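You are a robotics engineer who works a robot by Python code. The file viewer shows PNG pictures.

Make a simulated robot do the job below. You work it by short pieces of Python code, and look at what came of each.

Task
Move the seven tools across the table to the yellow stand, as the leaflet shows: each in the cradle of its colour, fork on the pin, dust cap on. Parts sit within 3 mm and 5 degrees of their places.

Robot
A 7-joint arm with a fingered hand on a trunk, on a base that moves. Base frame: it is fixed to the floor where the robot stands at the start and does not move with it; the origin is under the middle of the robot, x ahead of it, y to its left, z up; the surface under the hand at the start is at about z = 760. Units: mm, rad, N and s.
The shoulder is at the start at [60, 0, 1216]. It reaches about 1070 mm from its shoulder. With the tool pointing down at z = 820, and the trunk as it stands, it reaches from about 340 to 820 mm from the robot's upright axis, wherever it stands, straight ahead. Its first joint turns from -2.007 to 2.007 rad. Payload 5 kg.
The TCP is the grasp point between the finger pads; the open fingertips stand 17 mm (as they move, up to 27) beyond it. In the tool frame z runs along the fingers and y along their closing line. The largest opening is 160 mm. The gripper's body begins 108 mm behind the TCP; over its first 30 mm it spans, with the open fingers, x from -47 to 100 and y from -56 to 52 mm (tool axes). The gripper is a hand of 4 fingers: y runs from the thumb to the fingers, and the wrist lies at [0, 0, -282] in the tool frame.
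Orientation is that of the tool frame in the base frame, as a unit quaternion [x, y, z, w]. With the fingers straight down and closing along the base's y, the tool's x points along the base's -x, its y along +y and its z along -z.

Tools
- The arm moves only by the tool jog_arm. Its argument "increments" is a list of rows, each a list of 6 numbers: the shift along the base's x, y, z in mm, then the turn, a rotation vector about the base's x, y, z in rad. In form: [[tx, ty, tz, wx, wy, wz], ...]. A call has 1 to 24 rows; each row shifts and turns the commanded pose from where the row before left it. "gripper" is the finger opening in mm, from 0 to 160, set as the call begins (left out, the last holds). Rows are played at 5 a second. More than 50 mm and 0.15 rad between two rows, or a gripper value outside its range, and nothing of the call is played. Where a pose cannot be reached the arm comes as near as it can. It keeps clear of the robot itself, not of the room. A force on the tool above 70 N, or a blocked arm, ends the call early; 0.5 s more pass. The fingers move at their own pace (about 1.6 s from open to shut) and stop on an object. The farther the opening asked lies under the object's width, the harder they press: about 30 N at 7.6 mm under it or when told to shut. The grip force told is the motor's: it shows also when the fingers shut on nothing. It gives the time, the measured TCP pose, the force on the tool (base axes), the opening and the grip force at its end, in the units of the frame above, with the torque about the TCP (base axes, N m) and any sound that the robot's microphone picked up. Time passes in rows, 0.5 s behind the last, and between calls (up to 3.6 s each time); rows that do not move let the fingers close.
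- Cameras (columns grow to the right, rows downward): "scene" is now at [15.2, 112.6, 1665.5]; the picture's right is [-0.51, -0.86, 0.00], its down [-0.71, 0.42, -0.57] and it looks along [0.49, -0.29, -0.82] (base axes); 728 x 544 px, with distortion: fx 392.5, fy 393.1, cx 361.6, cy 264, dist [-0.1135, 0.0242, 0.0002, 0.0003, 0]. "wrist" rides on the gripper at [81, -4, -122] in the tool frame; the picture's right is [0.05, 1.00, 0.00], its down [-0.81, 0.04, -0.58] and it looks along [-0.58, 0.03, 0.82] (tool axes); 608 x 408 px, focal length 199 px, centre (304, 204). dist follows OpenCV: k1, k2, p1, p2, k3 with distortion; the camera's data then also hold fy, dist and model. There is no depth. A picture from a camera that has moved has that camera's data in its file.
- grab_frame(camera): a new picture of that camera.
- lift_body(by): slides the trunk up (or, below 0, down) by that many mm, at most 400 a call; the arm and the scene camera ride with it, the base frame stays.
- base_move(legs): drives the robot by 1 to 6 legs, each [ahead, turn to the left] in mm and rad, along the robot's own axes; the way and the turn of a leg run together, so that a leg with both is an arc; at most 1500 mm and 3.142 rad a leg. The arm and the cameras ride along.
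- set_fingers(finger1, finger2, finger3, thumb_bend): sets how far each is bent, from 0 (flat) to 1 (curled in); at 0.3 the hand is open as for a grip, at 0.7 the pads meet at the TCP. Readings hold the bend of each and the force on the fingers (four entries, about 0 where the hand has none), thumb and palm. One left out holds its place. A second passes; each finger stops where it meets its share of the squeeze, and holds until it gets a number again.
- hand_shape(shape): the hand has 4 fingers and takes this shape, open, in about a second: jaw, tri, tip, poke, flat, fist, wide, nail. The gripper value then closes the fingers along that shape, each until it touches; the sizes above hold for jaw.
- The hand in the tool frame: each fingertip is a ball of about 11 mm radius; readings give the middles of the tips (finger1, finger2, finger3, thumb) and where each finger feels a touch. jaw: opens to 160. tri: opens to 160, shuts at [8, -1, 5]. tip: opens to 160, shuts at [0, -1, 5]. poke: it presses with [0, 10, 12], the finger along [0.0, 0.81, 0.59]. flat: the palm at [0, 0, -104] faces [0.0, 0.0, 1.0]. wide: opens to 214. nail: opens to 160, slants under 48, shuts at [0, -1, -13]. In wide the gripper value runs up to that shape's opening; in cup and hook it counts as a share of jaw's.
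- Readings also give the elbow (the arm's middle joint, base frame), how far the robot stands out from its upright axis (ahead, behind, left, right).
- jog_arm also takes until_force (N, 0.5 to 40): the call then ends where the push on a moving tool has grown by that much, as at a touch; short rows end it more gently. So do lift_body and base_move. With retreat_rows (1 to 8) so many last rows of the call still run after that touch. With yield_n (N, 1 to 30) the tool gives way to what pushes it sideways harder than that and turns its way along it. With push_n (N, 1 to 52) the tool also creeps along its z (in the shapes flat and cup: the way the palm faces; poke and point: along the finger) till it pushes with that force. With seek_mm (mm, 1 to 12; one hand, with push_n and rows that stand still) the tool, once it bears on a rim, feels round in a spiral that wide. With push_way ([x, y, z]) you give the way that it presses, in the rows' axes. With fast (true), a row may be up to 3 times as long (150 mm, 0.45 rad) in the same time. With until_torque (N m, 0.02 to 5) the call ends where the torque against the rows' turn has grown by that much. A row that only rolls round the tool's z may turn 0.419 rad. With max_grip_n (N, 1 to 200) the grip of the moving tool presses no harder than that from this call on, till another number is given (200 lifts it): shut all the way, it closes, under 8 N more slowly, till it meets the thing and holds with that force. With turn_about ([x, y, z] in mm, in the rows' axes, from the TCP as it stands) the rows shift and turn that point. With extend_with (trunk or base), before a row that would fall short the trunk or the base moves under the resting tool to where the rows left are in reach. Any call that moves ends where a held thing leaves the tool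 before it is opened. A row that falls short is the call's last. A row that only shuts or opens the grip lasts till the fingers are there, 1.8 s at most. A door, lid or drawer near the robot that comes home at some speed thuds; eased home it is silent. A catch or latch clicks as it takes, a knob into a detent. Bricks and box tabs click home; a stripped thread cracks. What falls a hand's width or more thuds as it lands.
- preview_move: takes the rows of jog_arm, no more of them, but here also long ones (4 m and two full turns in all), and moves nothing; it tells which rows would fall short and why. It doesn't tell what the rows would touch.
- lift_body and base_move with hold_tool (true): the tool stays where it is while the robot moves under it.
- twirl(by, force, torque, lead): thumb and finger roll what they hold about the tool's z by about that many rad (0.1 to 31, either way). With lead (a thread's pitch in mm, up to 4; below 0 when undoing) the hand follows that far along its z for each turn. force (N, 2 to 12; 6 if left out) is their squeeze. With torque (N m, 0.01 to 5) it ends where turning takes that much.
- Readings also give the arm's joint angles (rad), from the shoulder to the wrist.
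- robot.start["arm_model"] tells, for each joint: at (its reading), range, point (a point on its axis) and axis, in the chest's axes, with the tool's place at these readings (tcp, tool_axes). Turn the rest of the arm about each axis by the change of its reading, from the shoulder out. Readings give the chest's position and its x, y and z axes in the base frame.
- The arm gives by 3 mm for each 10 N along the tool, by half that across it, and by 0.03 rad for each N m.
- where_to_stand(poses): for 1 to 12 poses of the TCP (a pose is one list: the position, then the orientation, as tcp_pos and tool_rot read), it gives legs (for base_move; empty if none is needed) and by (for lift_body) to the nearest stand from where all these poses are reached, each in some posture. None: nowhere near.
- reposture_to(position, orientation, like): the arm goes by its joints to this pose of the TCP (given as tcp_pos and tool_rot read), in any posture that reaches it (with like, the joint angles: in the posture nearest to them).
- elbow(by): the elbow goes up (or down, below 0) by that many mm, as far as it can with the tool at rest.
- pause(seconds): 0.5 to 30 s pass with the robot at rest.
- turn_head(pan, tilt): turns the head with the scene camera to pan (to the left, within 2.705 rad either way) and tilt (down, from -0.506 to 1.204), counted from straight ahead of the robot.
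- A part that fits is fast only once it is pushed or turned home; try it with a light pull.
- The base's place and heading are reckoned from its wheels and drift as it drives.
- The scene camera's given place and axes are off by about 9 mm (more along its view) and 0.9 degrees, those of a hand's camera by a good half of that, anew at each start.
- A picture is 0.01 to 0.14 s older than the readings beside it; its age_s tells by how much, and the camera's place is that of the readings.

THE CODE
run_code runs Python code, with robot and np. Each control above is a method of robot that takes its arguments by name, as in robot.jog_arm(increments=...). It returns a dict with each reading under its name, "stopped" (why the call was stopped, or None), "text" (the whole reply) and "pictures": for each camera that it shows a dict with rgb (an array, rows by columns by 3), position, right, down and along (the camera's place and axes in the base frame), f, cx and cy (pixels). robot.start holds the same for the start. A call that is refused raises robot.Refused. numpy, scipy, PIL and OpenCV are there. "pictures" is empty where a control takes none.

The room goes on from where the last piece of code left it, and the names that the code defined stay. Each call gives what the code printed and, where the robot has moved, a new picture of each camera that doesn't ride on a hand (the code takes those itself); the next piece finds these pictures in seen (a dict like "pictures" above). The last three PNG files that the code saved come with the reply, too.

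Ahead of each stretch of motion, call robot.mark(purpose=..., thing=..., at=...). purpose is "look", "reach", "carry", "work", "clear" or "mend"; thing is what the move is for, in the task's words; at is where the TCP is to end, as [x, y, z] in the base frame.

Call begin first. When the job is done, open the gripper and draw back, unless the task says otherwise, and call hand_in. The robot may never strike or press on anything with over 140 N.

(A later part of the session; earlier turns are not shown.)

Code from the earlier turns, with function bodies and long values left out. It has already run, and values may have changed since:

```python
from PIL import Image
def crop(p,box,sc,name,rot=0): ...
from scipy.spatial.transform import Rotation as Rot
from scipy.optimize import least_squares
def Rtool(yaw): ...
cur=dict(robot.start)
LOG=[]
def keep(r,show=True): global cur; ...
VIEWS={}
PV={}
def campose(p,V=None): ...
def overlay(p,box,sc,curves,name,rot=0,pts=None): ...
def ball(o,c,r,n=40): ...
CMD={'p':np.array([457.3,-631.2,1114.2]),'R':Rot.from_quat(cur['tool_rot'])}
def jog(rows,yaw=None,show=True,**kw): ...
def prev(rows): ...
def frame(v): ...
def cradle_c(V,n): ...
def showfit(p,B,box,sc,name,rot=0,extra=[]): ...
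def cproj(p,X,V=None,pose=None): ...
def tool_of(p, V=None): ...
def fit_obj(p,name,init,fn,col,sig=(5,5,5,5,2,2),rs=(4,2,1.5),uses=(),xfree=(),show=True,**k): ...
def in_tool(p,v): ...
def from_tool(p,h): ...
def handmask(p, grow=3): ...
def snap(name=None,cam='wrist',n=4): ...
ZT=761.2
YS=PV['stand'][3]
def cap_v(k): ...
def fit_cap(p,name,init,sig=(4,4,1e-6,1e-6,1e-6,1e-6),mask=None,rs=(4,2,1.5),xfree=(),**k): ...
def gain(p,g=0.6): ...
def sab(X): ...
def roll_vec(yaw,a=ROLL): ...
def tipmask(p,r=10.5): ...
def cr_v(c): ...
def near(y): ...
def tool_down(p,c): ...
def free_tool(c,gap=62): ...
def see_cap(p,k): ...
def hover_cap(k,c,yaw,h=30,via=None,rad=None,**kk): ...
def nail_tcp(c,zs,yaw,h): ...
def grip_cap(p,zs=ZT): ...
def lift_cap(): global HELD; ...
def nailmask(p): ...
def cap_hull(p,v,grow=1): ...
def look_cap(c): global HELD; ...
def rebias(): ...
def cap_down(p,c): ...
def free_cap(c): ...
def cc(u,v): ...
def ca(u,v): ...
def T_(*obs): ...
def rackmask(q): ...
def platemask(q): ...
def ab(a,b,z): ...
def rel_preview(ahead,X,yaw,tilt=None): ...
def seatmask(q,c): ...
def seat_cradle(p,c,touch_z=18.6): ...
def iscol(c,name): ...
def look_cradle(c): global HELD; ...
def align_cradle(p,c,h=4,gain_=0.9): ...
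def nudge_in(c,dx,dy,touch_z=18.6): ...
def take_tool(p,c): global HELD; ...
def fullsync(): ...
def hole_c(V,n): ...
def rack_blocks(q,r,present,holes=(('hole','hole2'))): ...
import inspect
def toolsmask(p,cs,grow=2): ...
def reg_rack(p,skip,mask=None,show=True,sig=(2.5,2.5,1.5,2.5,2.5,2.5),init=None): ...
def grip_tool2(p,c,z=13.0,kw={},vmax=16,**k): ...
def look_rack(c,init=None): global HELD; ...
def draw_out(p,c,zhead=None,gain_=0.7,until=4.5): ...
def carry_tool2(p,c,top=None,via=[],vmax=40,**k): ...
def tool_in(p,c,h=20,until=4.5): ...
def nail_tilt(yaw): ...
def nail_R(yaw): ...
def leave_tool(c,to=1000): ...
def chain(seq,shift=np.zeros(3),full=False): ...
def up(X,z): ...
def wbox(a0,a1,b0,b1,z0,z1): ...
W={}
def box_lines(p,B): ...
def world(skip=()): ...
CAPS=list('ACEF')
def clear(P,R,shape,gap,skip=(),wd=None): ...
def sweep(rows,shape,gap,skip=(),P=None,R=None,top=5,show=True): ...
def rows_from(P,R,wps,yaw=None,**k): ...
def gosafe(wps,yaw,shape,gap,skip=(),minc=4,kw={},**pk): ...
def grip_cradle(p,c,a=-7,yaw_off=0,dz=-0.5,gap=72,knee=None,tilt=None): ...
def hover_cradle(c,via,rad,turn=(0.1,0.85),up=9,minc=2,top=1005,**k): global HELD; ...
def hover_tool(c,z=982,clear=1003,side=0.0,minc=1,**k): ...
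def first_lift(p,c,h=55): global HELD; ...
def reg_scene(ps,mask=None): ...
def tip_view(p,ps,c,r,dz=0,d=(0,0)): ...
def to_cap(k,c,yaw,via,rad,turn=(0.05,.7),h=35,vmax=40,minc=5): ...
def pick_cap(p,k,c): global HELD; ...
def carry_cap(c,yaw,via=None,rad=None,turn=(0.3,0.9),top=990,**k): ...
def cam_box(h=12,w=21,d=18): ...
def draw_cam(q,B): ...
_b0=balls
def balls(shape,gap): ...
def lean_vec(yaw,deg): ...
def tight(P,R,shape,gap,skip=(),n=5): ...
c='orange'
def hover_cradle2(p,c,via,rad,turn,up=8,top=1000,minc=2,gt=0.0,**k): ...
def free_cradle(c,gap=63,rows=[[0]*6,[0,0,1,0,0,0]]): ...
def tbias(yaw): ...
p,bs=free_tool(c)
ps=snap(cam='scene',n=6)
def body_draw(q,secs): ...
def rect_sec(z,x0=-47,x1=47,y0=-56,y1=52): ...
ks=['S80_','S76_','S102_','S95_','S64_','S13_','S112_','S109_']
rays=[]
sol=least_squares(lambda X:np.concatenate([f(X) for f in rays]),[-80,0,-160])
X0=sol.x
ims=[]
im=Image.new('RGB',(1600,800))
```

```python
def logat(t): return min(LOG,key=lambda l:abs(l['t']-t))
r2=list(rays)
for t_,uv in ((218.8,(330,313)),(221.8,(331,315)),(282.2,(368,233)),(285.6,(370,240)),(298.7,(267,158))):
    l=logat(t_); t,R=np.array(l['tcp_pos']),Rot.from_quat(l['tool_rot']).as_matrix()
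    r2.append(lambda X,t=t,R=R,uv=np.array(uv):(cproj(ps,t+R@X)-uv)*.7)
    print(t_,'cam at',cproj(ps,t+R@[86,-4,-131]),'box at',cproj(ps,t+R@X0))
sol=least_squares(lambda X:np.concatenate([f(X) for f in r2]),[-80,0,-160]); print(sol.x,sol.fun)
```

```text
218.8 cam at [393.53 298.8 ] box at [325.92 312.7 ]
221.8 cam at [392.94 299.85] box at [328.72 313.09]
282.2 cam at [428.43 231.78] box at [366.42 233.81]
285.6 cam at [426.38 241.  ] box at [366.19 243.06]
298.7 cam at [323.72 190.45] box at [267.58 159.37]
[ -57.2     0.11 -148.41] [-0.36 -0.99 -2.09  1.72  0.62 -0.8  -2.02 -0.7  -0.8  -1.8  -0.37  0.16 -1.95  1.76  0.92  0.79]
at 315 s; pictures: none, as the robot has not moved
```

```python
def balls(shape,gap):
    nm,B=_b0(shape,gap); k=[i for i,n in enumerate(nm) if n not in('cam','body','wrist')]
    ex=[('cam',84,-4,-131,16),('cam',68,-4,-136,12),('cam',52,-4,-138,12),('box',-54,0,-142,10),('box',-54,0,-156,10)]
    for x in(-23,0,23):
        for z in(-118,-130): ex.append(('body',x,29,z,25))
    for x in(-17,17):
        for z in(-120,-134): ex.append(('body',x,-32,z,25))
    for x in(-21,21): ex.append(('body',x,0,-130,26))
    ex+=[('body',0,0,-150,42)]+[('wrist',0,0,z,r_) for z,r_ in((-175,38),(-200,42),(-225,45),(-255,50),(-282,55))]
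    return [nm[i] for i in k]+[e[0] for e in ex],np.vstack([B[k],[e[1:] for e in ex]])
# refine cap A from the last wrist views
for k in [k for k,v in VIEWS.items() if v['cam']=='wrist' and abs(v['tcp'][0]-569)<3 and abs(v['tcp'][1]+290)<3]:
    q=VIEWS[k]; fit_cap(q,'x',cap_v('A'),mask=handmask(q,1)); fit_obj(q,'x2',cr_v('orange'),cradle_c,'orange',sig=(4,4,1,3,.05,.05),mask=handmask(q,1),rs=(5,2,1.5),show=False); print(k,sab(PV['x'][:3]-(PV['x2'][:3]-cr_v('orange')[:3])*[1,1,0]))
def nailRR(yaw,lean,roll): return Rot.from_rotvec(roll_vec(yaw,np.radians(roll))+lean_vec(yaw,lean))*Rtool(yaw)
A_=cap_v('A'); wd=world(('capA',)); bl=balls('nail',48); res=[]
for ry in range(-180,180,5):
    best=[]
    for ln in range(-15,16,3):
        for rl in (1.4,4,7):
            R=nailRR(np.radians(YS+ry),ln,rl).as_matrix(); P=np.array([A_[0],A_[1],ZT+12])-R@[0,-1.2,-13]
            cl=clear(P,R,bl,48,wd=wd); k=min(cl,key=lambda k:cl[k][0]); best.append((cl[k][0]-.1*abs(ln)-.3*(rl-1.4),cl[k][0],ln,rl,k,cl[k][1]))
    b=max(best)
    if b[1]>0: print(ry,'%.1f'%b[1],b[2:])
```

```text
x [ 639.16 -323.64  761.2     0.      0.      0.  ] +- [0.06 0.06 0.   0.   0.   0.  ] n 57 rms 0.48
W122_ [  67.05  237.81 -140.02]
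x [ 640.8  -325.54  761.2     0.      0.      0.  ] +- [0.05 0.05 0.   0.   0.   0.  ] n 51 rms 0.42
W123_ [  67.62  237.79 -140.02]
-95 4.1 (12, 7, 'rr1', 'cam')
-90 13.1 (15, 7, 'rr1', 'cam')
-85 15.8 (15, 4, 'stand', 'box')
-80 16.4 (15, 1.4, 'stand', 'box')
-75 16.6 (15, 1.4, 'stand', 'box')
-70 16.9 (15, 1.4, 'stand', 'box')
-65 16.0 (15, 1.4, 'stand', 'body')
-60 13.1 (15, 1.4, 'stand', 'body')
-55 10.2 (15, 1.4, 'stand', 'body')
-50 7.5 (15, 1.4, 'stand', 'body')
-45 3.5 (15, 1.4, 'rr1', 'f1')
125 3.3 (-9, 7, 'stand', 'cam')
130 6.4 (-15, 7, 'stand', 'cam')
135 5.9 (-15, 7, 'sh_red', 'f1')
at 315 s; pictures: none, as the robot has not moved
```

```python
from scipy.optimize import minimize
o_s,M_s=frame(PV['stand'])
def fastworld(keys):
    w,cyl=world(); Bx=np.array([w[k] for k in keys if k in w]); Cy=np.array([cyl[k] for k in keys if k in cyl]); return Bx,Cy,[k for k in keys if k in w]+[k for k in keys if k in cyl]
def poseR(ry,ln,rl): # in stand axes
    y=np.radians(np.atleast_1d(ry)); ln=np.radians(ln); rl=np.radians(rl)
    w=np.c_[np.cos(y)*rl+np.sin(y)*ln,np.sin(y)*rl-np.cos(y)*ln,0*y]
    return (Rot.from_rotvec(w)*Rot.from_rotvec(np.c_[0*y,0*y,y])*Rtool(0)).as_matrix()
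def dists(Q,B,FW):
    R=poseR(Q[:,3],Q[:,4],Q[:,5]); S=np.einsum('nij,kj->nki',R,B[:,:3])+Q[:,None,:3]; Bx,Cy,_=FW
    q=np.maximum(Bx[None,None,:,0]-S[:,:,None],S[:,:,None]-Bx[None,None,:,1]); d=np.linalg.norm(np.maximum(q,0),axis=-1)+np.minimum(q.max(-1),0)
    if len(Cy):
        q=np.stack([np.hypot(S[:,:,None,0]-Cy[:,0],S[:,:,None,1]-Cy[:,1])-Cy[:,2],np.maximum(Cy[:,3]-S[:,:,None,2],S[:,:,None,2]-Cy[:,4])],-1)
        d=np.concatenate([d,np.linalg.norm(np.maximum(q,0),axis=-1)+np.minimum(q.max(-1),0)],-1)
    return d-B[None,:,None,3]
A_s=np.array([67.4,237.8]); FW=fastworld(['stand','rack','sl1','rr1','slf1','rrf1','shelf','leaf0','leaf1','leaf2','k_red','u_red','q_red','sh_red','k_orange','u_orange'])
nmN,BN=balls('nail',48)
def final(ry,ln):
    P=np.array([*A_s,760+12])-poseR(ry,ln,1.4)[0]@[0,-1.2,-13]; return np.r_[P,ry,ln,1.4]
ZW=[960,900,860,825,797,779]
def wayp(x,ln):
    F=final(x[0],ln); Wp=[]
    for i,z in enumerate(ZW):
        d=x[1+4*i:5+4*i]; Wp.append([F[0]+d[0],F[1]+d[1],z,F[3]+d[2],F[4]+d[3],1.4])
    return np.array(Wp+[F])
def samp(Wp,n=4): return np.vstack([Wp[i]+(Wp[i+1]-Wp[i])*u for i in range(len(Wp)-1) for u in np.arange(n)/n]+[Wp[-1]])
def cost(x,ln):
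    Wp=wayp(x,ln); d=dists(samp(Wp),BN,FW).min(1); D=np.diff(Wp[:,[0,1,3,4]],axis=0)/np.diff(Wp[:,2])[:,None]
    return 1.0*np.log(np.exp(-d/1.0).sum())+.5*(np.diff(D,axis=0)**2).sum()+.1*(D**2).sum()+.08*(x[-4:-2]**2).sum()+.01*(x[-2]**2)
OPT={}
import time; t0=time.time()
for ln in (9,12):
    x0=np.r_[-65,[-55,25,-15,-8],[-55,25,-15,-8],[-50,20,-15,-8],[-25,10,-8,-8],[-5,3,0,-5],[0,0,0,-2]]
    s=minimize(cost,x0,args=(ln,),method='L-BFGS-B',options=dict(maxiter=60,eps=1e-3)); OPT[ln]=s.x
    Wp=wayp(s.x,ln); Q=samp(Wp); d=dists(Q,BN,FW); print('lean',ln,'min %.1f'%d.min(),time.time()-t0); print(np.round(Wp,1))
    for j in range(0,len(Q),2):
        e=d[j].min(0); i=np.argsort(e)[:3]; print('  z%d'%Q[j,2],['%s/%s %.1f'%(FW[2][k],nmN[d[j][:,k].argmin()],e[k]) for k in i])
```

```text
lean 9 min 4.0 14.779748916625977
[[ 13.1 262.3 960.  -77.6   1.1   1.4]
 [  9.9 260.9 900.  -78.4   0.5   1.4]
 [ 21.2 255.8 860.  -76.2  -0.1   1.4]
 [ 44.  248.  825.  -67.6   3.5   1.4]
 [ 62.1 238.1 797.  -55.4  10.    1.4]
 [ 69.5 236.7 779.  -58.8  15.    1.4]
 [ 69.7 236.7 759.2 -62.4   9.    1.4]]
  z960 ['leaf1/f3 27.3', 'leaf0/f3 28.0', 'leaf2/f3 45.8']
  z930 ['leaf0/f3 10.7', 'leaf1/f3 28.9', 'shelf/f3 32.8']
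  z900 ['leaf0/f3 12.0', 'shelf/f3 15.7', 'rack/f1 24.1']
  z880 ['shelf/f3 9.3', 'leaf0/f3 11.2', 'rack/f1 22.1']
  z860 ['shelf/f3 10.3', 'leaf0/f3 18.0', 'rack/f1 23.2']
  z842 ['shelf/f3 10.7', 'stand/th 15.3', 'leaf0/f3 19.3']
  z825 ['stand/th 8.3', 'shelf/f3 13.0', 'rack/cam 20.3']
  z811 ['stand/th 5.9', 'rack/cam 7.0', 'shelf/f3 15.8']
  z797 ['stand/body 5.9', 'rack/cam 8.1', 'rr1/f1 15.6']
  z788 ['rack/cam 5.5', 'stand/body 6.8', 'rr1/f1 16.9']
  z779 ['stand/body 10.9', 'rack/cam 11.8', 'rr1/f1 17.8']
  z769 ['stand/body 6.8', 'rack/cam 16.8', 'rr1/f1 23.1']
  z759 ['stand/box 4.0', 'sl1/box 11.4', 'rack/cam 22.3']
lean 12 min 6.7 24.454888820648193
[[ -9.5 261.5 960.  -78.8   3.2   1.4]
 [  4.7 270.9 900.  -77.3 -10.    1.4]
 [ 22.6 270.1 860.  -74.3 -11.1   1.4]
 [ 46.3 260.6 825.  -65.9  -3.1   1.4]
 [ 64.1 242.6 797.  -52.1   9.2   1.4]
 [ 70.  236.5 779.  -54.6  17.    1.4]
 [ 70.1 236.3 759.3 -58.4  12.    1.4]]
  z960 ['leaf0/f3 43.9', 'leaf1/f3 50.1', 'rack/f1 54.1']
  z930 ['leaf0/f3 24.1', 'rack/f1 30.9', 'rr1/f1 40.0']
  z900 ['leaf0/f3 16.5', 'rack/f1 17.0', 'shelf/f3 19.5']
  z880 ['shelf/f3 10.5', 'rack/f1 14.8', 'leaf0/f3 15.3']
  z860 ['shelf/f3 11.6', 'rack/f1 15.7', 'leaf0/f3 18.9']
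  z842 ['shelf/f3 10.7', 'rack/f1 14.9', 'stand/th 17.5']
  z825 ['shelf/f3 11.2', 'stand/th 12.1', 'rack/f1 15.5']
  z811 ['stand/th 7.3', 'rack/cam 11.5', 'rr1/f1 11.9']
  z797 ['stand/body 7.2', 'rack/cam 8.7', 'rr1/f1 8.8']
  z788 ['rack/cam 7.3', 'stand/body 7.8', 'rr1/f1 10.7']
  z779 ['stand/body 11.5', 'rr1/f1 12.0', 'rack/cam 16.5']
  z769 ['stand/body 8.5', 'rr1/f1 16.3', 'rack/cam 21.4']
  z759 ['stand/body 7.3', 'sl1/box 18.0', 'rr1/f1 21.0']
at 315 s; pictures: none, as the robot has not moved
```

```python
def wayp(x,ln):
    F=final(x[0],ln); Wp=[]
    for i,z in enumerate(ZW[:-1]):
        d=x[1+4*i:5+4*i]; Wp.append([F[0]+d[0],F[1]+d[1],z,F[3]+d[2],F[4]+d[3],1.4])
    return np.array(Wp+[F+[0,0,20,0,0,0],F])
def cost(x,ln):
    Wp=wayp(x,ln); d=dists(samp(Wp),BN,FW).min(1); D=np.diff(Wp[:,[0,1,3,4]],axis=0)/np.diff(Wp[:,2])[:,None]*[1,1,2,3]
    return 1.0*np.log(np.exp(-d/1.0).sum())+.5*(np.diff(D,axis=0)**2).sum()+.25*(D**2).sum()
for ln in (12,14,15.5):
    x0=np.r_[-58,[-60,30,-15,-14],[-60,30,-15,-14],[-50,28,-15,-14],[-25,20,-8,-12],[-5,5,3,-3]]
    s=minimize(cost,x0,args=(ln,),method='L-BFGS-B',options=dict(maxiter=70,eps=1e-3)); OPT[ln]=s.x
    Wp=wayp(s.x,ln); Q=samp(Wp); d=dists(Q,BN,FW); print('lean',ln,'min %.1f'%d.min()); print(np.round(Wp,1))
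    for j in range(8,len(Q),2):
        e=d[j].min(0); i=np.argsort(e)[:3]; print('  z%d'%Q[j,2],['%s/%s %.1f'%(FW[2][k],nmN[d[j][:,k].argmin()],e[k]) for k in i])
```

```text
lean 12 min 4.4
[[ -8.4 263.6 960.  -74.1  -0.6   1.4]
 [  7.2 258.3 900.  -71.4   1.2   1.4]
 [ 23.9 254.4 860.  -68.5   2.8   1.4]
 [ 46.3 247.8 825.  -64.3   5.3   1.4]
 [ 63.4 237.2 797.  -59.3   9.2   1.4]
 [ 70.1 236.2 779.3 -60.1  12.    1.4]
 [ 70.1 236.2 759.3 -60.1  12.    1.4]]
  z860 ['shelf/f3 8.4', 'rack/f1 10.6', 'rr1/f1 13.7']
  z842 ['shelf/f3 9.4', 'stand/th 9.5', 'rack/f1 14.0']
  z825 ['stand/th 5.7', 'shelf/f3 11.9', 'rack/cam 17.2']
  z811 ['rack/cam 6.0', 'stand/th 6.3', 'shelf/f3 14.3']
  z797 ['stand/body 5.7', 'rack/cam 6.2', 'shelf/f3 17.4']
  z788 ['stand/body 4.4', 'rack/cam 4.9', 'shelf/f3 21.7']
  z779 ['stand/body 5.9', 'rack/cam 9.2', 'rr1/f1 23.1']
  z769 ['stand/body 6.0', 'rack/cam 17.1', 'rr1/f1 23.1']
  z759 ['stand/body 8.3', 'sl1/box 17.7', 'rr1/f1 23.1']
lean 14 min 4.8
[[-10.1 264.3 960.  -76.7  -6.7   1.4]
 [  6.5 261.6 900.  -72.9  -3.6   1.4]
 [ 23.4 258.4 860.  -69.   -0.6   1.4]
 [ 46.2 251.8 825.  -63.3   3.7   1.4]
 [ 63.7 238.4 797.  -56.5   9.8   1.4]
 [ 70.4 236.  779.4 -56.7  14.    1.4]
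 [ 70.4 236.  759.4 -56.7  14.    1.4]]
  z860 ['shelf/f3 9.2', 'rack/f1 9.7', 'rr1/f1 13.1']
  z842 ['shelf/f3 9.7', 'stand/th 10.6', 'rack/f1 11.9']
  z825 ['stand/th 6.7', 'shelf/f3 12.3', 'rr1/f1 13.7']
  z811 ['stand/th 6.0', 'rack/cam 6.6', 'shelf/f3 14.7']
  z797 ['stand/body 6.3', 'rack/cam 7.0', 'rr1/f1 17.4']
  z788 ['stand/body 5.4', 'rack/cam 6.4', 'rr1/f1 17.5']
  z779 ['stand/body 7.2', 'rack/cam 12.5', 'rr1/f1 17.5']
  z769 ['stand/body 7.4', 'rr1/f1 17.5', 'rack/cam 20.7']
  z759 ['stand/body 9.7', 'rr1/f1 17.5', 'sl1/box 22.2']
lean 15.5 min 5.0
[[ -7.8 264.7 960.  -78.   -9.7   1.4]
 [  6.8 263.2 900.  -73.6  -6.3   1.4]
 [ 23.1 260.6 860.  -69.4  -2.7   1.4]
 [ 46.1 254.2 825.  -62.8   2.7   1.4]
 [ 63.9 239.2 797.  -54.7  10.1   1.4]
 [ 70.7 235.9 779.5 -54.3  15.5   1.4]
 [ 70.7 235.9 759.5 -54.3  15.5   1.4]]
  z860 ['shelf/f3 9.7', 'rack/f1 9.8', 'rr1/f1 13.4']
  z842 ['shelf/f3 9.9', 'rack/f1 11.0', 'stand/th 11.4']
  z825 ['stand/th 7.5', 'rr1/f1 11.8', 'shelf/f3 12.2']
  z811 ['stand/th 6.0', 'rack/cam 7.0', 'rr1/f1 12.7']
  z797 ['stand/body 6.7', 'rack/cam 7.5', 'rr1/f1 14.3']
  z788 ['stand/body 6.1', 'rack/cam 7.7', 'rr1/f1 14.4']
  z779 ['stand/body 8.1', 'rr1/f1 14.0', 'rack/cam 15.3']
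  z769 ['stand/body 8.3', 'rr1/f1 14.0', 'rack/cam 23.7']
  z759 ['stand/body 10.6', 'rr1/f1 14.0', 'sl1/box 25.5']
at 315 s; pictures: none, as the robot has not moved
```

```python
from scipy.interpolate import PchipInterpolator
def pose_ab(q): return ab(q[0],q[1],q[2]),Rot.from_matrix(M_s@poseR(q[3],q[4],q[5])[0])
def cmd_ab():
    M=M_s.T@CMD['R'].as_matrix(); s=sab(CMD['p']); y0=np.degrees(CMD['yaw'])-YS
    f=least_squares(lambda x:Rot.from_matrix(poseR(*x)[0]@M.T).as_rotvec(),[y0,0,0]); return np.r_[s[:2],CMD['p'][2],f.x]
def rows_ab(Wp,speed,off=np.zeros(3),ramp=(2,2),wmax=.135):
    Wp=np.vstack([cmd_ab(),np.array(Wp,float)+np.r_[off,0,0,0]]); D=np.diff(Wp,axis=0)
    T=np.r_[0,np.cumsum(np.maximum(np.linalg.norm(D[:,:3],axis=1)/np.array(speed,float),np.radians(np.linalg.norm(D[:,3:],axis=1))/wmax))]; f=PchipInterpolator(T,Wp)
    for n in range(1,60):
        i=np.arange(n); v=np.minimum(1,np.minimum((i+1)/(ramp[0]+1),(n-i)/(ramp[1]+1)))
        if v.sum()>=T[-1]: break
    Q=f(np.cumsum(v)/v.sum()*T[-1]); P,R=CMD['p'],CMD['R']; rows=[]
    for q in Q:
        P1,R1=pose_ab(q); rows.append([*(P1-P),*(R1*R.inv()).as_rotvec()]); P,R=P1,R1
    return np.array(rows)
WA=wayp(OPT[14],14); PV['capA'][:2]=ab(*A_s,0)[:2]
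leave_tool(c,992)
rows=rows_ab([[-38,150,1000,-25,-2,1.4],[-16,250,992,-70,-6,1.4],WA[0]+[0,0,-8,0,0,0],*WA[1:4]],[32,32,26,26,20,14]); print(len(rows),np.abs(rows).max(0))
d=sweep(rows,'nail',48); t=prev(rows); print(t); assert d>4.5 and 'every row' in t and len(rows)<=24
robot.mark(purpose='reach',thing='dust cap for the orange tool',at=list(pose_ab(WA[-1])[0]))
keep(robot.hand_shape(shape='nail'),False)
r=jog(rows,gripper=47); print(r['fingertips'])
p=snap(n=6); crop(p,(0,0,608,408),2,'w.png')
```

```text
t 316.8 tcp [506.7, -454.2, 992.0] yaw -8.2 F [0.7, 0.4, 0.4] T [-0.02, 0.01, 0.01] gap 62.3 grip 0.0 stop None
   cmd [ 506.2  -454.21  992.  ] -8.1 meas-cmd [0.5  0.01 0.  ] [ 2.72  2.16 -0.23] q [0.255, 0.44, 0.012, 2.009, -0.166, 0.792, -2.107]
21 [ 7.9  17.52 26.9   0.03  0.02  0.14]
  clearance ['stand/th 6.7 z825', 'shelf/f3 8.3 z865', 'rack/f1 9.8 z872', 'leaf0/f3 12.1 z884', 'rr1/f1 13.0 z839']
every row is in reach
t 322.4 tcp [621.9, -310.4, 824.2] yaw -71.6 F [0.8, 0.3, -0.5] T [0.01, 0.0, 0.0] gap 48.2 grip 0.1 stop None
   cmd [ 621.26 -308.77  825.  ] -71.4 meas-cmd [ 0.64 -1.63 -0.8 ] [ 0.65  0.71 -1.98] q [-0.278, 0.897, -0.195, 1.756, 0.094, 0.536, -0.703]
[[29.9, 118.8, -9.5], [0.1, 33.3, -12.2], [-30.6, 125.2, -15.0], [0.1, -35.9, -13.8]]
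at 322 s; pictures: scene, w.png
```

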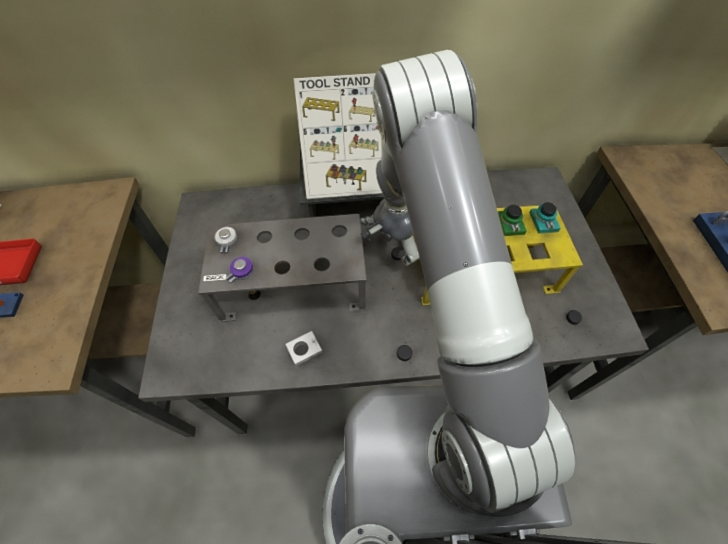

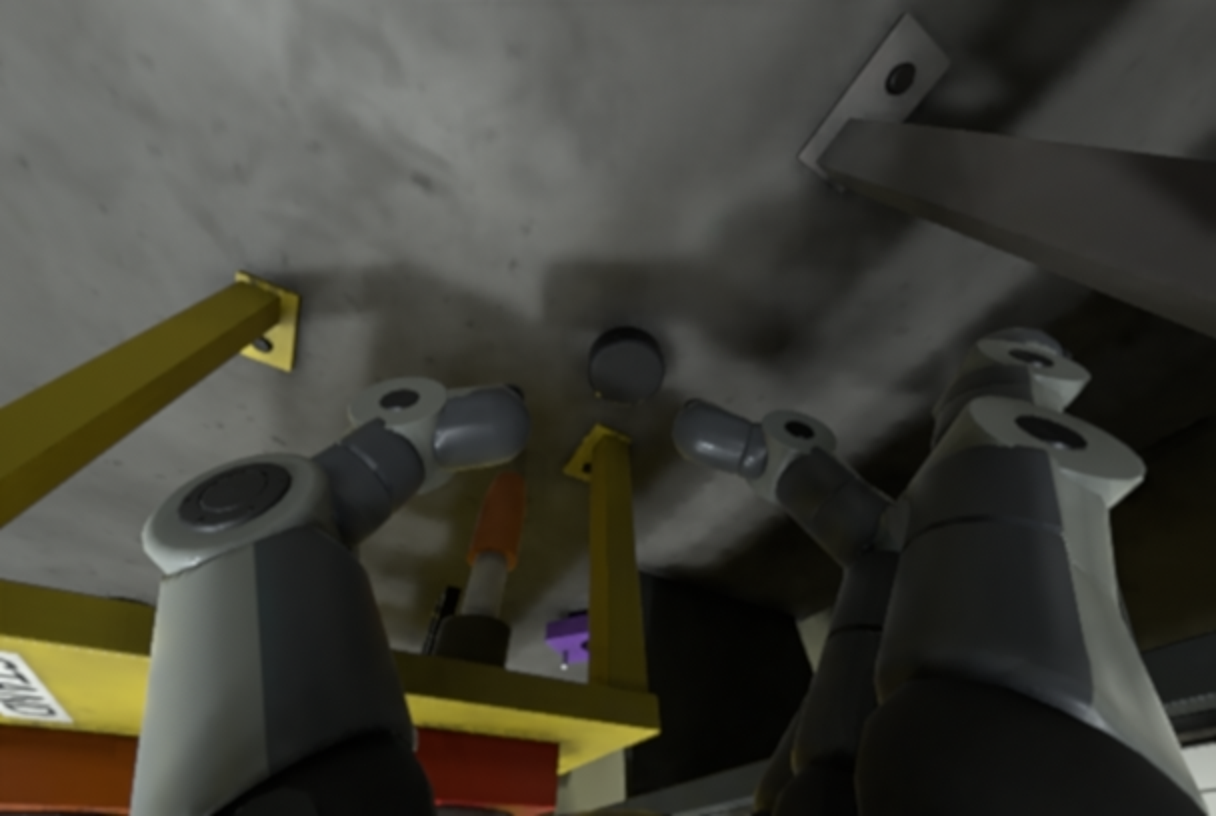

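```python
print(cur.get('touch'),cur['finger forces'],cur['bend'])
bs=see_cap(p,'A'); t,R=tool_of(p); print('tool',sab(t)[:2],t[2],'cmd',cmd_ab())
cs=sum([box_lines(p,W[k]) for k in ('stand','sl1','sl-1','rr1','slf1','slf-1','rrf1','shelf','rack')],[])
showfit(gain(p,.8),[],(0,0,608,408),2.4,'w.png',extra=cs); showfit(p,bs,(260,130,370,230),7,'k.png')
```

```text
None [0.0, 0.0, 0.0, 0.0, 0.0, 0.0] [0.05, 0.63, 0.02, 0.46]
h [ 639.85 -325.94  761.2     0.      0.      0.  ] +- [0.08 0.09 0.   0.   0.   0.  ] n 56 rms 0.55
  vs map [-0.46 -0.35]
tool [ 46.76 250.02] 824.3346444206403 cmd [ 46.16 251.76 825.   -63.26   3.72   1.4 ]
at 322 s; pictures: w.png, k.png
```

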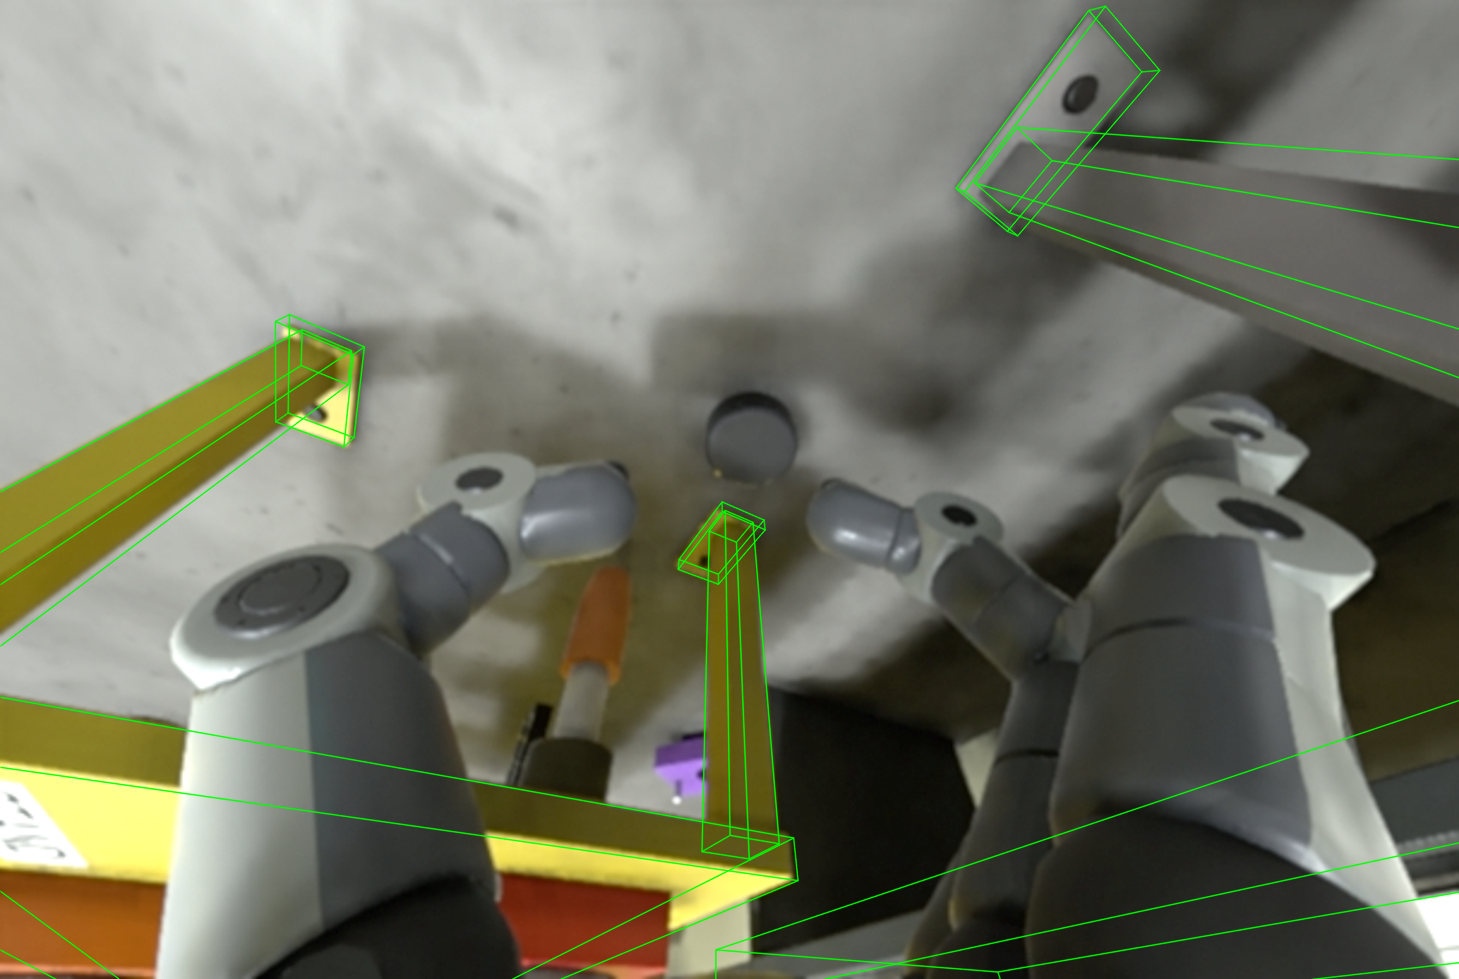

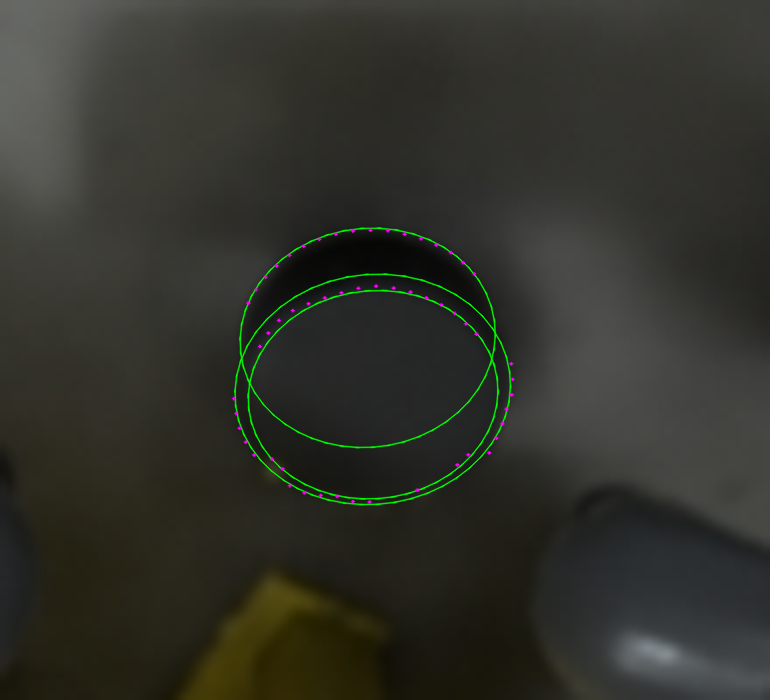

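```python
OFF=np.array([-1.0,1.0,0.5])
rows=rows_ab([(WA[3]+WA[4])/2+[0,.3,0,0,0,0],WA[4],WA[5]],[7,7,7],off=OFF,ramp=(1,1),wmax=.05); print(len(rows)); sweep(rows,'nail',48)
r=jog(rows,until_force=3); assert not r['stopped']
p=snap(n=6); bs=see_cap(p,'A'); t,R=tool_of(p); print('tool',sab(t)[:2],t[2],cur.get('touch'),cur['fingertips'])
showfit(gain(p,.8),[],(0,0,608,408),2,'w.png',extra=sum([box_lines(p,W[k]) for k in ('stand','sl1','rr1')],[])); showfit(p,bs,(200,100,420,270),5,'k.png')
```

```text
9
  clearance ['rack/cam 4.4 z806', 'stand/body 5.9 z789', 'capA/th 12.2 z779', 'shelf/f3 12.6 z822', 'rr1/f1 13.5 z816']
t 325.1 tcp [642.3, -328.4, 779.2] yaw -65.2 F [0.1, -0.1, -0.3] T [0.04, -0.04, -0.01] gap 48.2 grip 0.2 stop None
   cmd [ 642.16 -326.66  779.92] -65.0 meas-cmd [ 0.14 -1.74 -0.72] [ 5.04 -0.1  -1.67] q [-0.41, 1.03, -0.304, 1.719, 0.07, 0.351, -0.606]
h [ 640.38 -326.39  761.2     0.      0.      0.  ] +- [0.07 0.08 0.   0.   0.   0.  ] n 47 rms 0.59
  vs map [ 0.08 -0.8 ]
tool [ 70.31 236.42] 779.4889011295284 None [[29.9, 118.8, -9.5], [0.1, 33.3, -12.2], [-30.6, 125.2, -15.0], [0.1, -35.9, -13.8]]
at 325 s; pictures: scene, w.png, k.png
```

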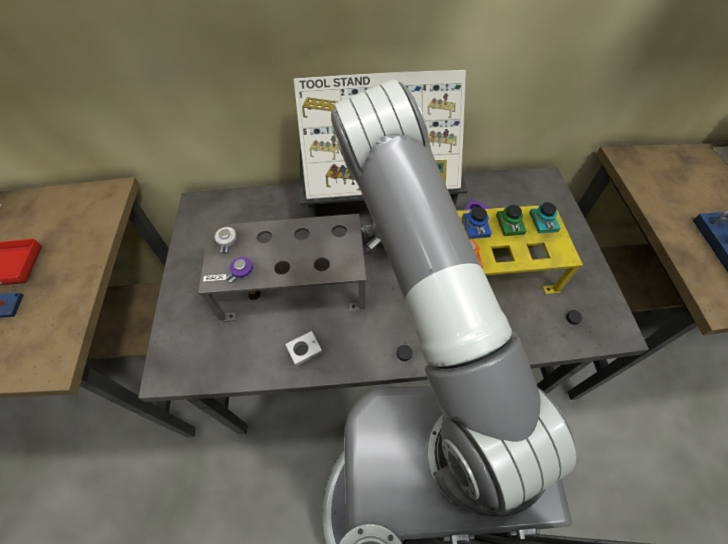

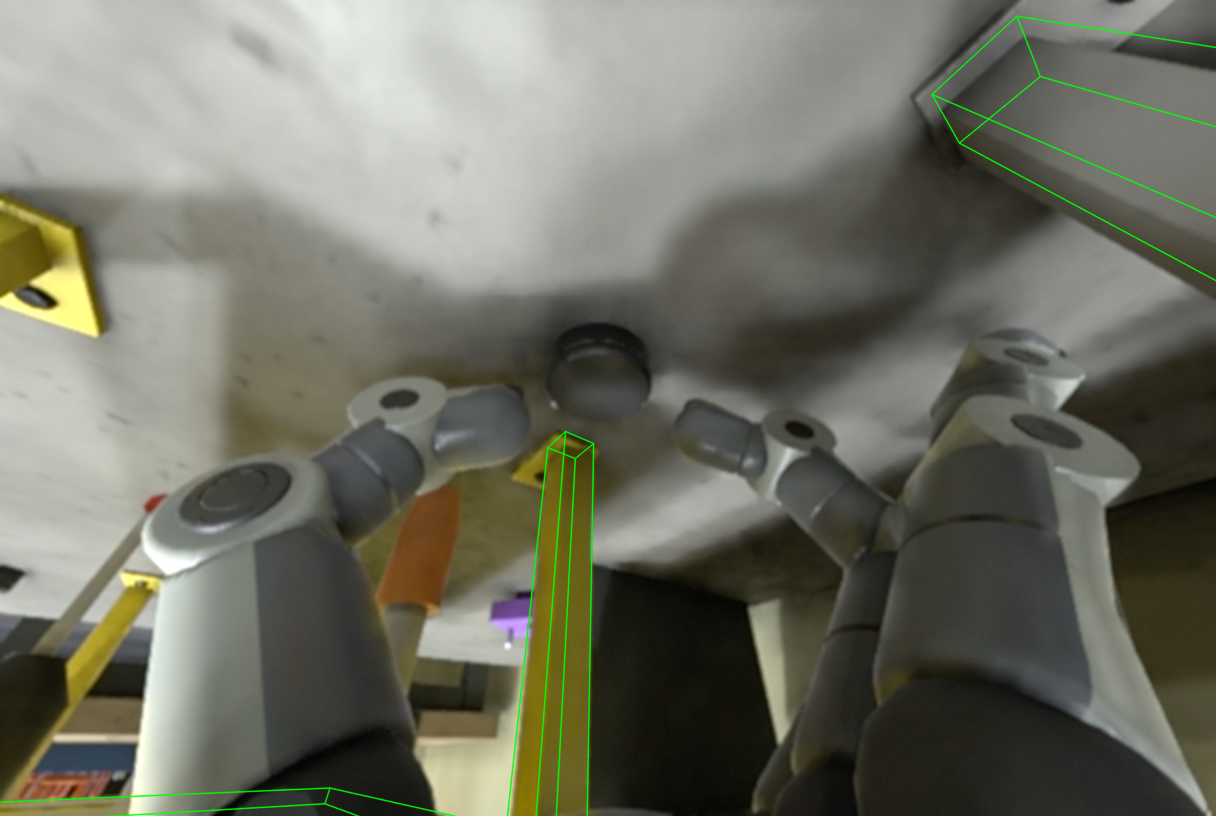

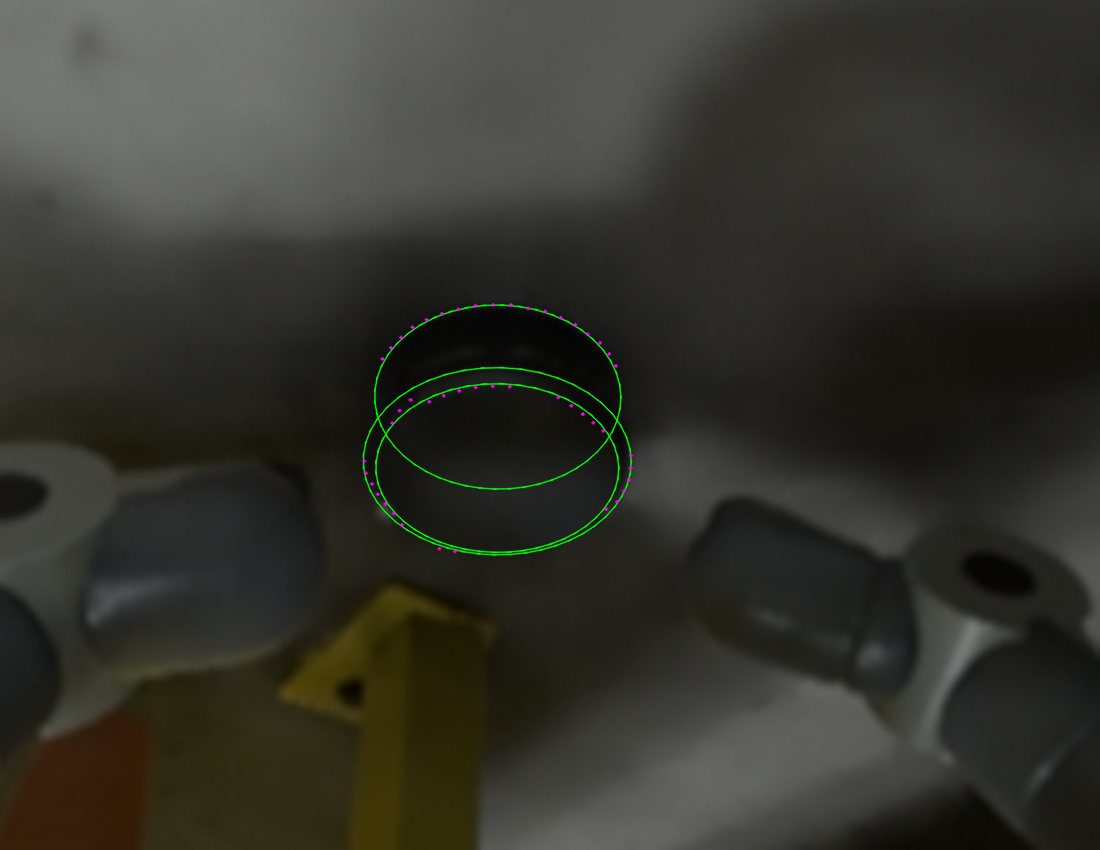

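```python
LEAN=np.radians(14)
src=inspect.getsource(grip_cap).replace("push_n=3,","push_n=3,push_way=[0,0,-1],"); exec(src)
p,HELD,bs=grip_cap(p); showfit(p,bs,(200,100,420,270),5,'g.png')
assert cur['touch'][1] and cur['touch'][3] and 31<cur['finger_gap']<38
u=PV['u_'+c]; robot.mark(purpose='carry',thing='dust cap for the orange tool',at=[u[0],u[1],936])
r=jog([[0,0,4,0,0,0],[0,0,8,0,0,0],[0,0,8,0,0,0]]); print('  touch',r.get('touch'),'\n  tips',r['fingertips'],r['finger forces']); rebias()
p=snap(n=8); bs=fit_cap(p,'h',from_tool(p,HELD),sig=(2,2,1,1e-6,3,3),mask=tipmask(p),rs=(3,2,1.5)); HELD=in_tool(p,PV['h']); print('  held',HELD[0]); showfit(p,bs,(200,100,420,270),5,'k.png')
```

```text
down [643.4, -328.0, 761.7] [1.2, 0.1, 1.2] touched [[33.3, 121.7, -2.8], None, None, [7.3, -26.7, -2.2]]
  shut [644.3, -327.3, 762.5] [0.6, 1.7, 4.6] 34.5 [4.4, 4.0, 0.0, 0.1, 4.0, 0.1] 
  touch [[31.4, 117.4, -0.3], [0.9, 18.9, -11.3], None, [-0.2, -19.0, -13.6]] 
  tips [[30.0, 117.0, -8.1], [0.2, 27.0, -11.4], [-29.9, 107.2, -2.4], [0.0, -28.3, -14.2]]
h [ 643.04 -325.94  761.49    0.     -2.77   -2.4 ] +- [0.17 0.26 0.23 0.   0.42 0.53] n 36 rms 0.34
  held [ 1.1  -0.05  1.1 ]
t 329.9 tcp [642.6, -328.2, 779.2] yaw -65.0 F [0.1, 0.9, 0.4] T [0.03, -0.01, 0.01] gap 34.5 grip 6.4 stop None
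   cmd [ 642.26 -327.89  783.5 ] -65.2 meas-cmd [ 0.34 -0.31 -4.3 ] [ 2.8  -3.12  4.35] q [-0.412, 1.026, -0.305, 1.724, 0.065, 0.347, -0.6]
  touch [None, [0.1, 18.9, -11.6], None, [0.1, -18.9, -12.8]] 
  tips [[30.3, 99.1, 2.8], [0.2, 27.0, -11.4], [-29.4, 93.9, 4.6], [0.0, -28.3, -14.2]] [0.0, 4.1, 0.0, 0.1, 3.9, 0.1]
h [ 641.84 -328.38  778.69   -0.01   -4.7    -0.98] +- [0.2  0.36 0.3  0.   0.43 0.48] n 45 rms 0.43
  held [ 0.28 -0.1   1.95]
at 330 s; pictures: scene, g.png, k.png
```

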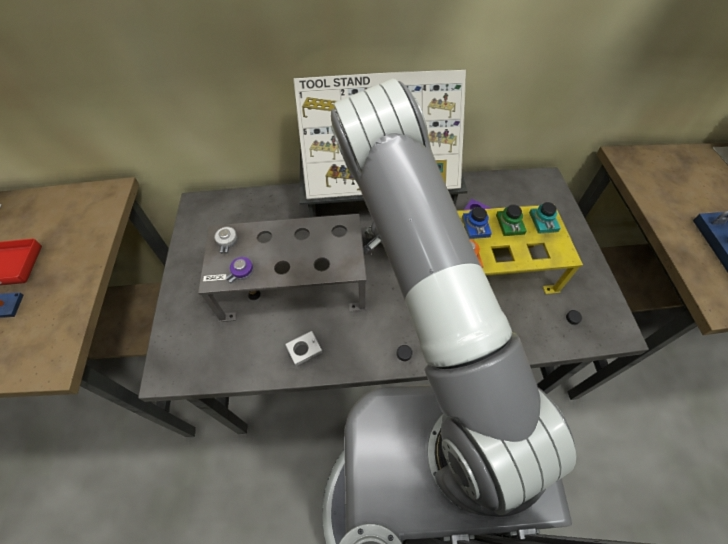

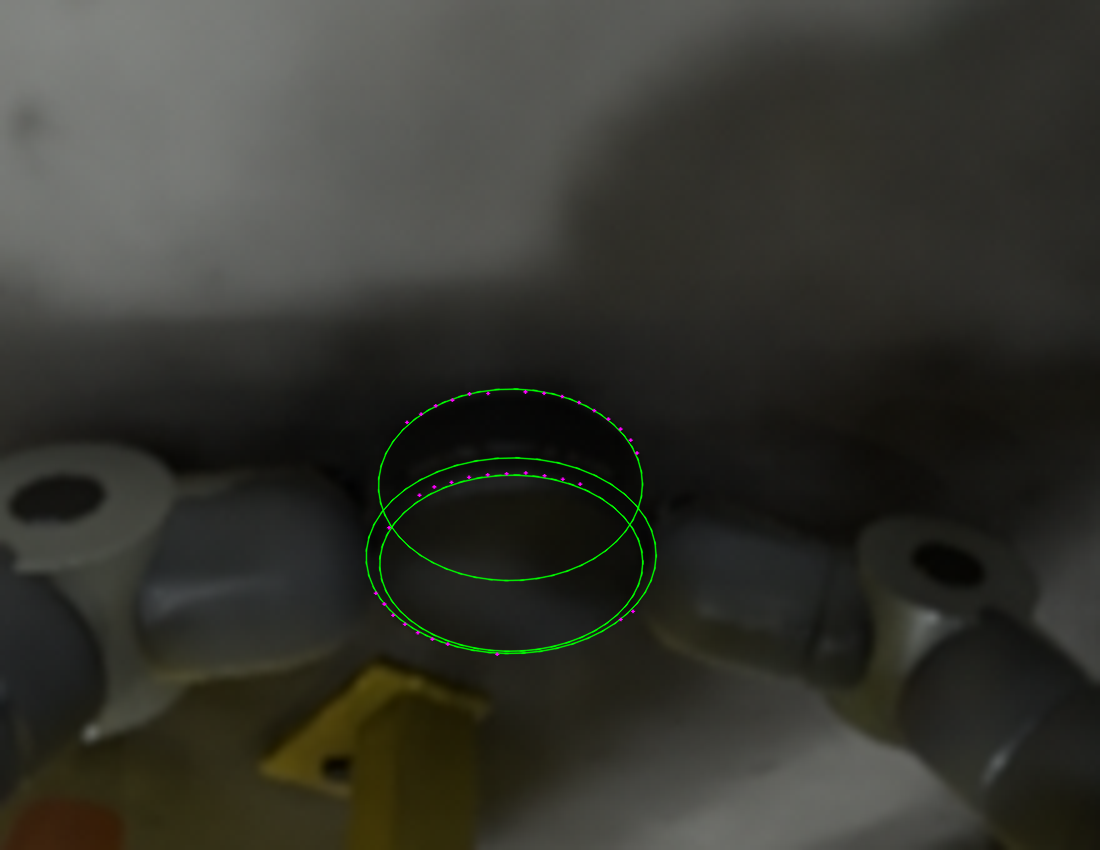

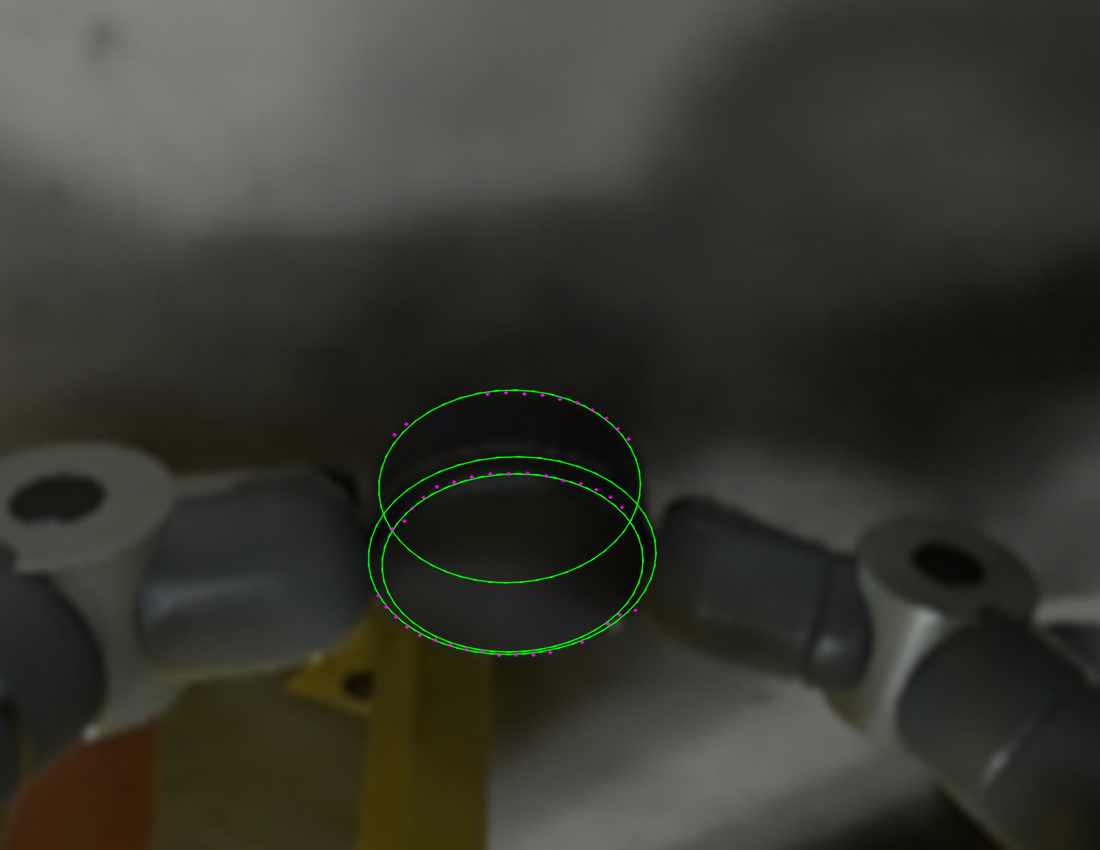

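```python
for l in LOG:
    if 40<l['t']<60 and l['finger_gap']<50: print(l['t'],l['tcp_pos'],l['finger_gap'],l['grip_force'],l.get('touch'),l['fingertips'][1],l['fingertips'][3],l['finger forces'])
print(PV['capd'])
ks=[k for k in VIEWS if k.startswith('W')][-2:]
ims=[overlay(gain(VIEWS[k],.5),(255,165,350,245),8,[],None) for k in ks]
im=Image.new('RGB',(ims[0].width*2,ims[0].height)); im.paste(ims[0],(0,0)); im.paste(ims[1],(ims[0].width,0)); im.save('t.png')
```

```text
42.4 [605.9, -422.9, 961.2] 37.3 21.0 [[22.7, 18.5, 4.1], [1.1, 30.1, 7.3], None, [2.0, -21.3, 4.0]] [-0.6, 36.7, 7.5] [-0.4, -31.3, 4.2] [3.9, 13.9, 0.0, 0.0, 16.2, 0.1]
44.3 [607.1, -422.8, 938.4] 37.3 20.3 [[23.0, 19.2, 5.3], [1.0, 29.8, 7.3], None, [2.0, -21.9, 3.7]] [-0.6, 36.7, 7.5] [-0.4, -31.3, 4.2] [3.9, 14.0, 0.0, 0.0, 16.3, 0.0]
44.8 [606.6, -422.7, 935.6] 37.3 20.8 [[23.4, 19.9, 5.0], [0.6, 29.9, 7.1], None, [2.6, -22.6, 4.6]] [-0.6, 36.7, 7.5] [-0.4, -31.3, 4.2] [3.7, 14.2, 0.0, 0.0, 16.7, 0.0]
51.6 [399.8, -346.3, 781.9] 28.4 24.0 [None, [1.0, 25.4, 8.0], None, [1.9, -12.2, 4.8]] [0.1, 31.5, 6.6] [0.1, -21.2, 1.5] [0.1, 15.7, 0.0, 0.0, 17.4, 0.0]
52.9 [397.3, -347.2, 840.9] 25.0 5.1 [None, [2.0, 20.0, 10.6], None, [1.8, -16.9, 8.7]] [0.2, 27.5, 6.4] [0.2, -26.4, 4.3] [0.0, 5.6, 0.1, 0.0, 5.3, 0.1]
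53.4 [397.3, -346.8, 840.8] 26.0 8.2 [None, [1.8, 19.6, 10.4], None, [1.5, -17.9, 9.9]] [0.0, 27.1, 7.6] [-0.6, -26.6, 5.0] [0.0, 5.4, 0.0, 0.0, 5.0, 0.1]
56.5 [557.8, -403.5, 1000.4] 25.0 0.0 None [-0.2, 22.1, 5.3] [0.3, -24.5, 4.0] [0.0, 0.0, 0.0, 0.0, 0.1, 0.1]
[18.92 14.67 17.09 18.51]
at 330 s; pictures: t.png
```

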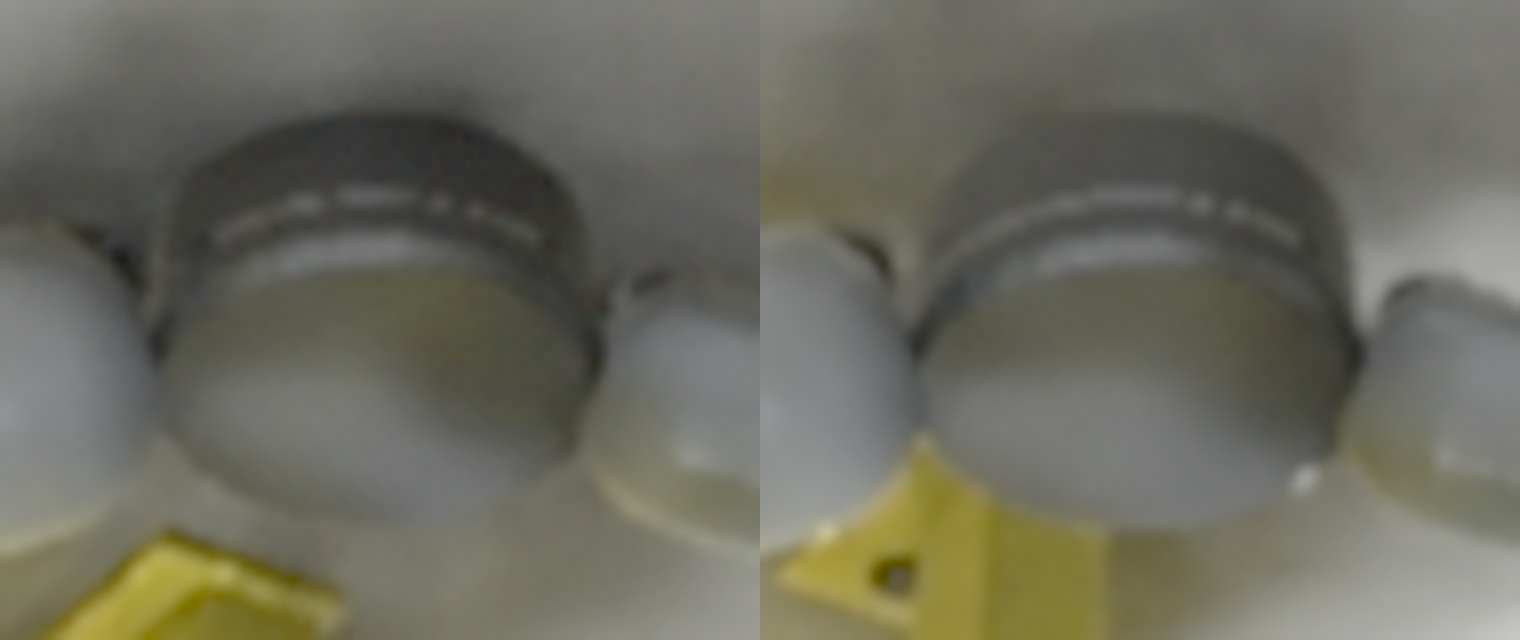

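```python
CAPS.remove('A')
print(cmd_ab(),WA[5])
OFF=np.array([-0.6,0.0,0.0])
rows=rows_ab([WA[4],(WA[3]+WA[4])/2+[0,.3,0,0,0,0],WA[3]],[7,7,7],off=OFF,ramp=(1,1),wmax=.05); print(len(rows)); sweep(rows,'nail',34)
r=jog(rows,until_force=3); print('  touch',r.get('touch'),r['finger forces'],r['finger_gap']); assert not r['stopped']
p=snap(n=6); bs=fit_cap(p,'h',from_tool(p,HELD),sig=(2,2,1,1e-6,3,3),mask=tipmask(p),rs=(3,2,1.5)); h2=in_tool(p,PV['h']); print('  held',h2[0],'was',HELD[0]); showfit(p,bs,(200,100,420,270),5,'k.png')
```

```text
[ 69.74 235.5  780.   -56.89  14.     1.4 ] [ 70.39 236.   779.42 -56.72  14.     1.4 ]
9
  clearance ['stand/body 4.6 z789', 'rack/cam 5.2 z806', 'rr1/f1 15.4 z825', 'shelf/f3 21.6 z811', 'leaf0/f3 27.1 z825']
t 332.6 tcp [619.2, -308.7, 825.1] yaw -71.4 F [-1.2, 0.0, 0.1] T [-0.02, -0.01, 0.0] gap 34.3 grip 5.5 stop None
   cmd [ 620.66 -308.68  825.  ] -71.4 meas-cmd [-1.46 -0.02  0.1 ] [ 2.68 -3.16  0.96] q [-0.271, 0.892, -0.185, 1.766, 0.08, 0.525, -0.689]
  touch [None, [0.4, 18.5, -11.6], None, [0.7, -18.6, -13.4]] [0.0, 3.9, 0.1, 0.0, 3.9, 0.0] 34.3
h [ 618.46 -308.04  822.99   -6.23    5.08    2.09] +- [0.14 0.3  0.35 0.   0.42 0.53] n 48 rms 0.52
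  held [-0.09 -0.57  2.47] was [ 0.28 -0.1   1.95]
at 333 s; pictures: scene, k.png
```

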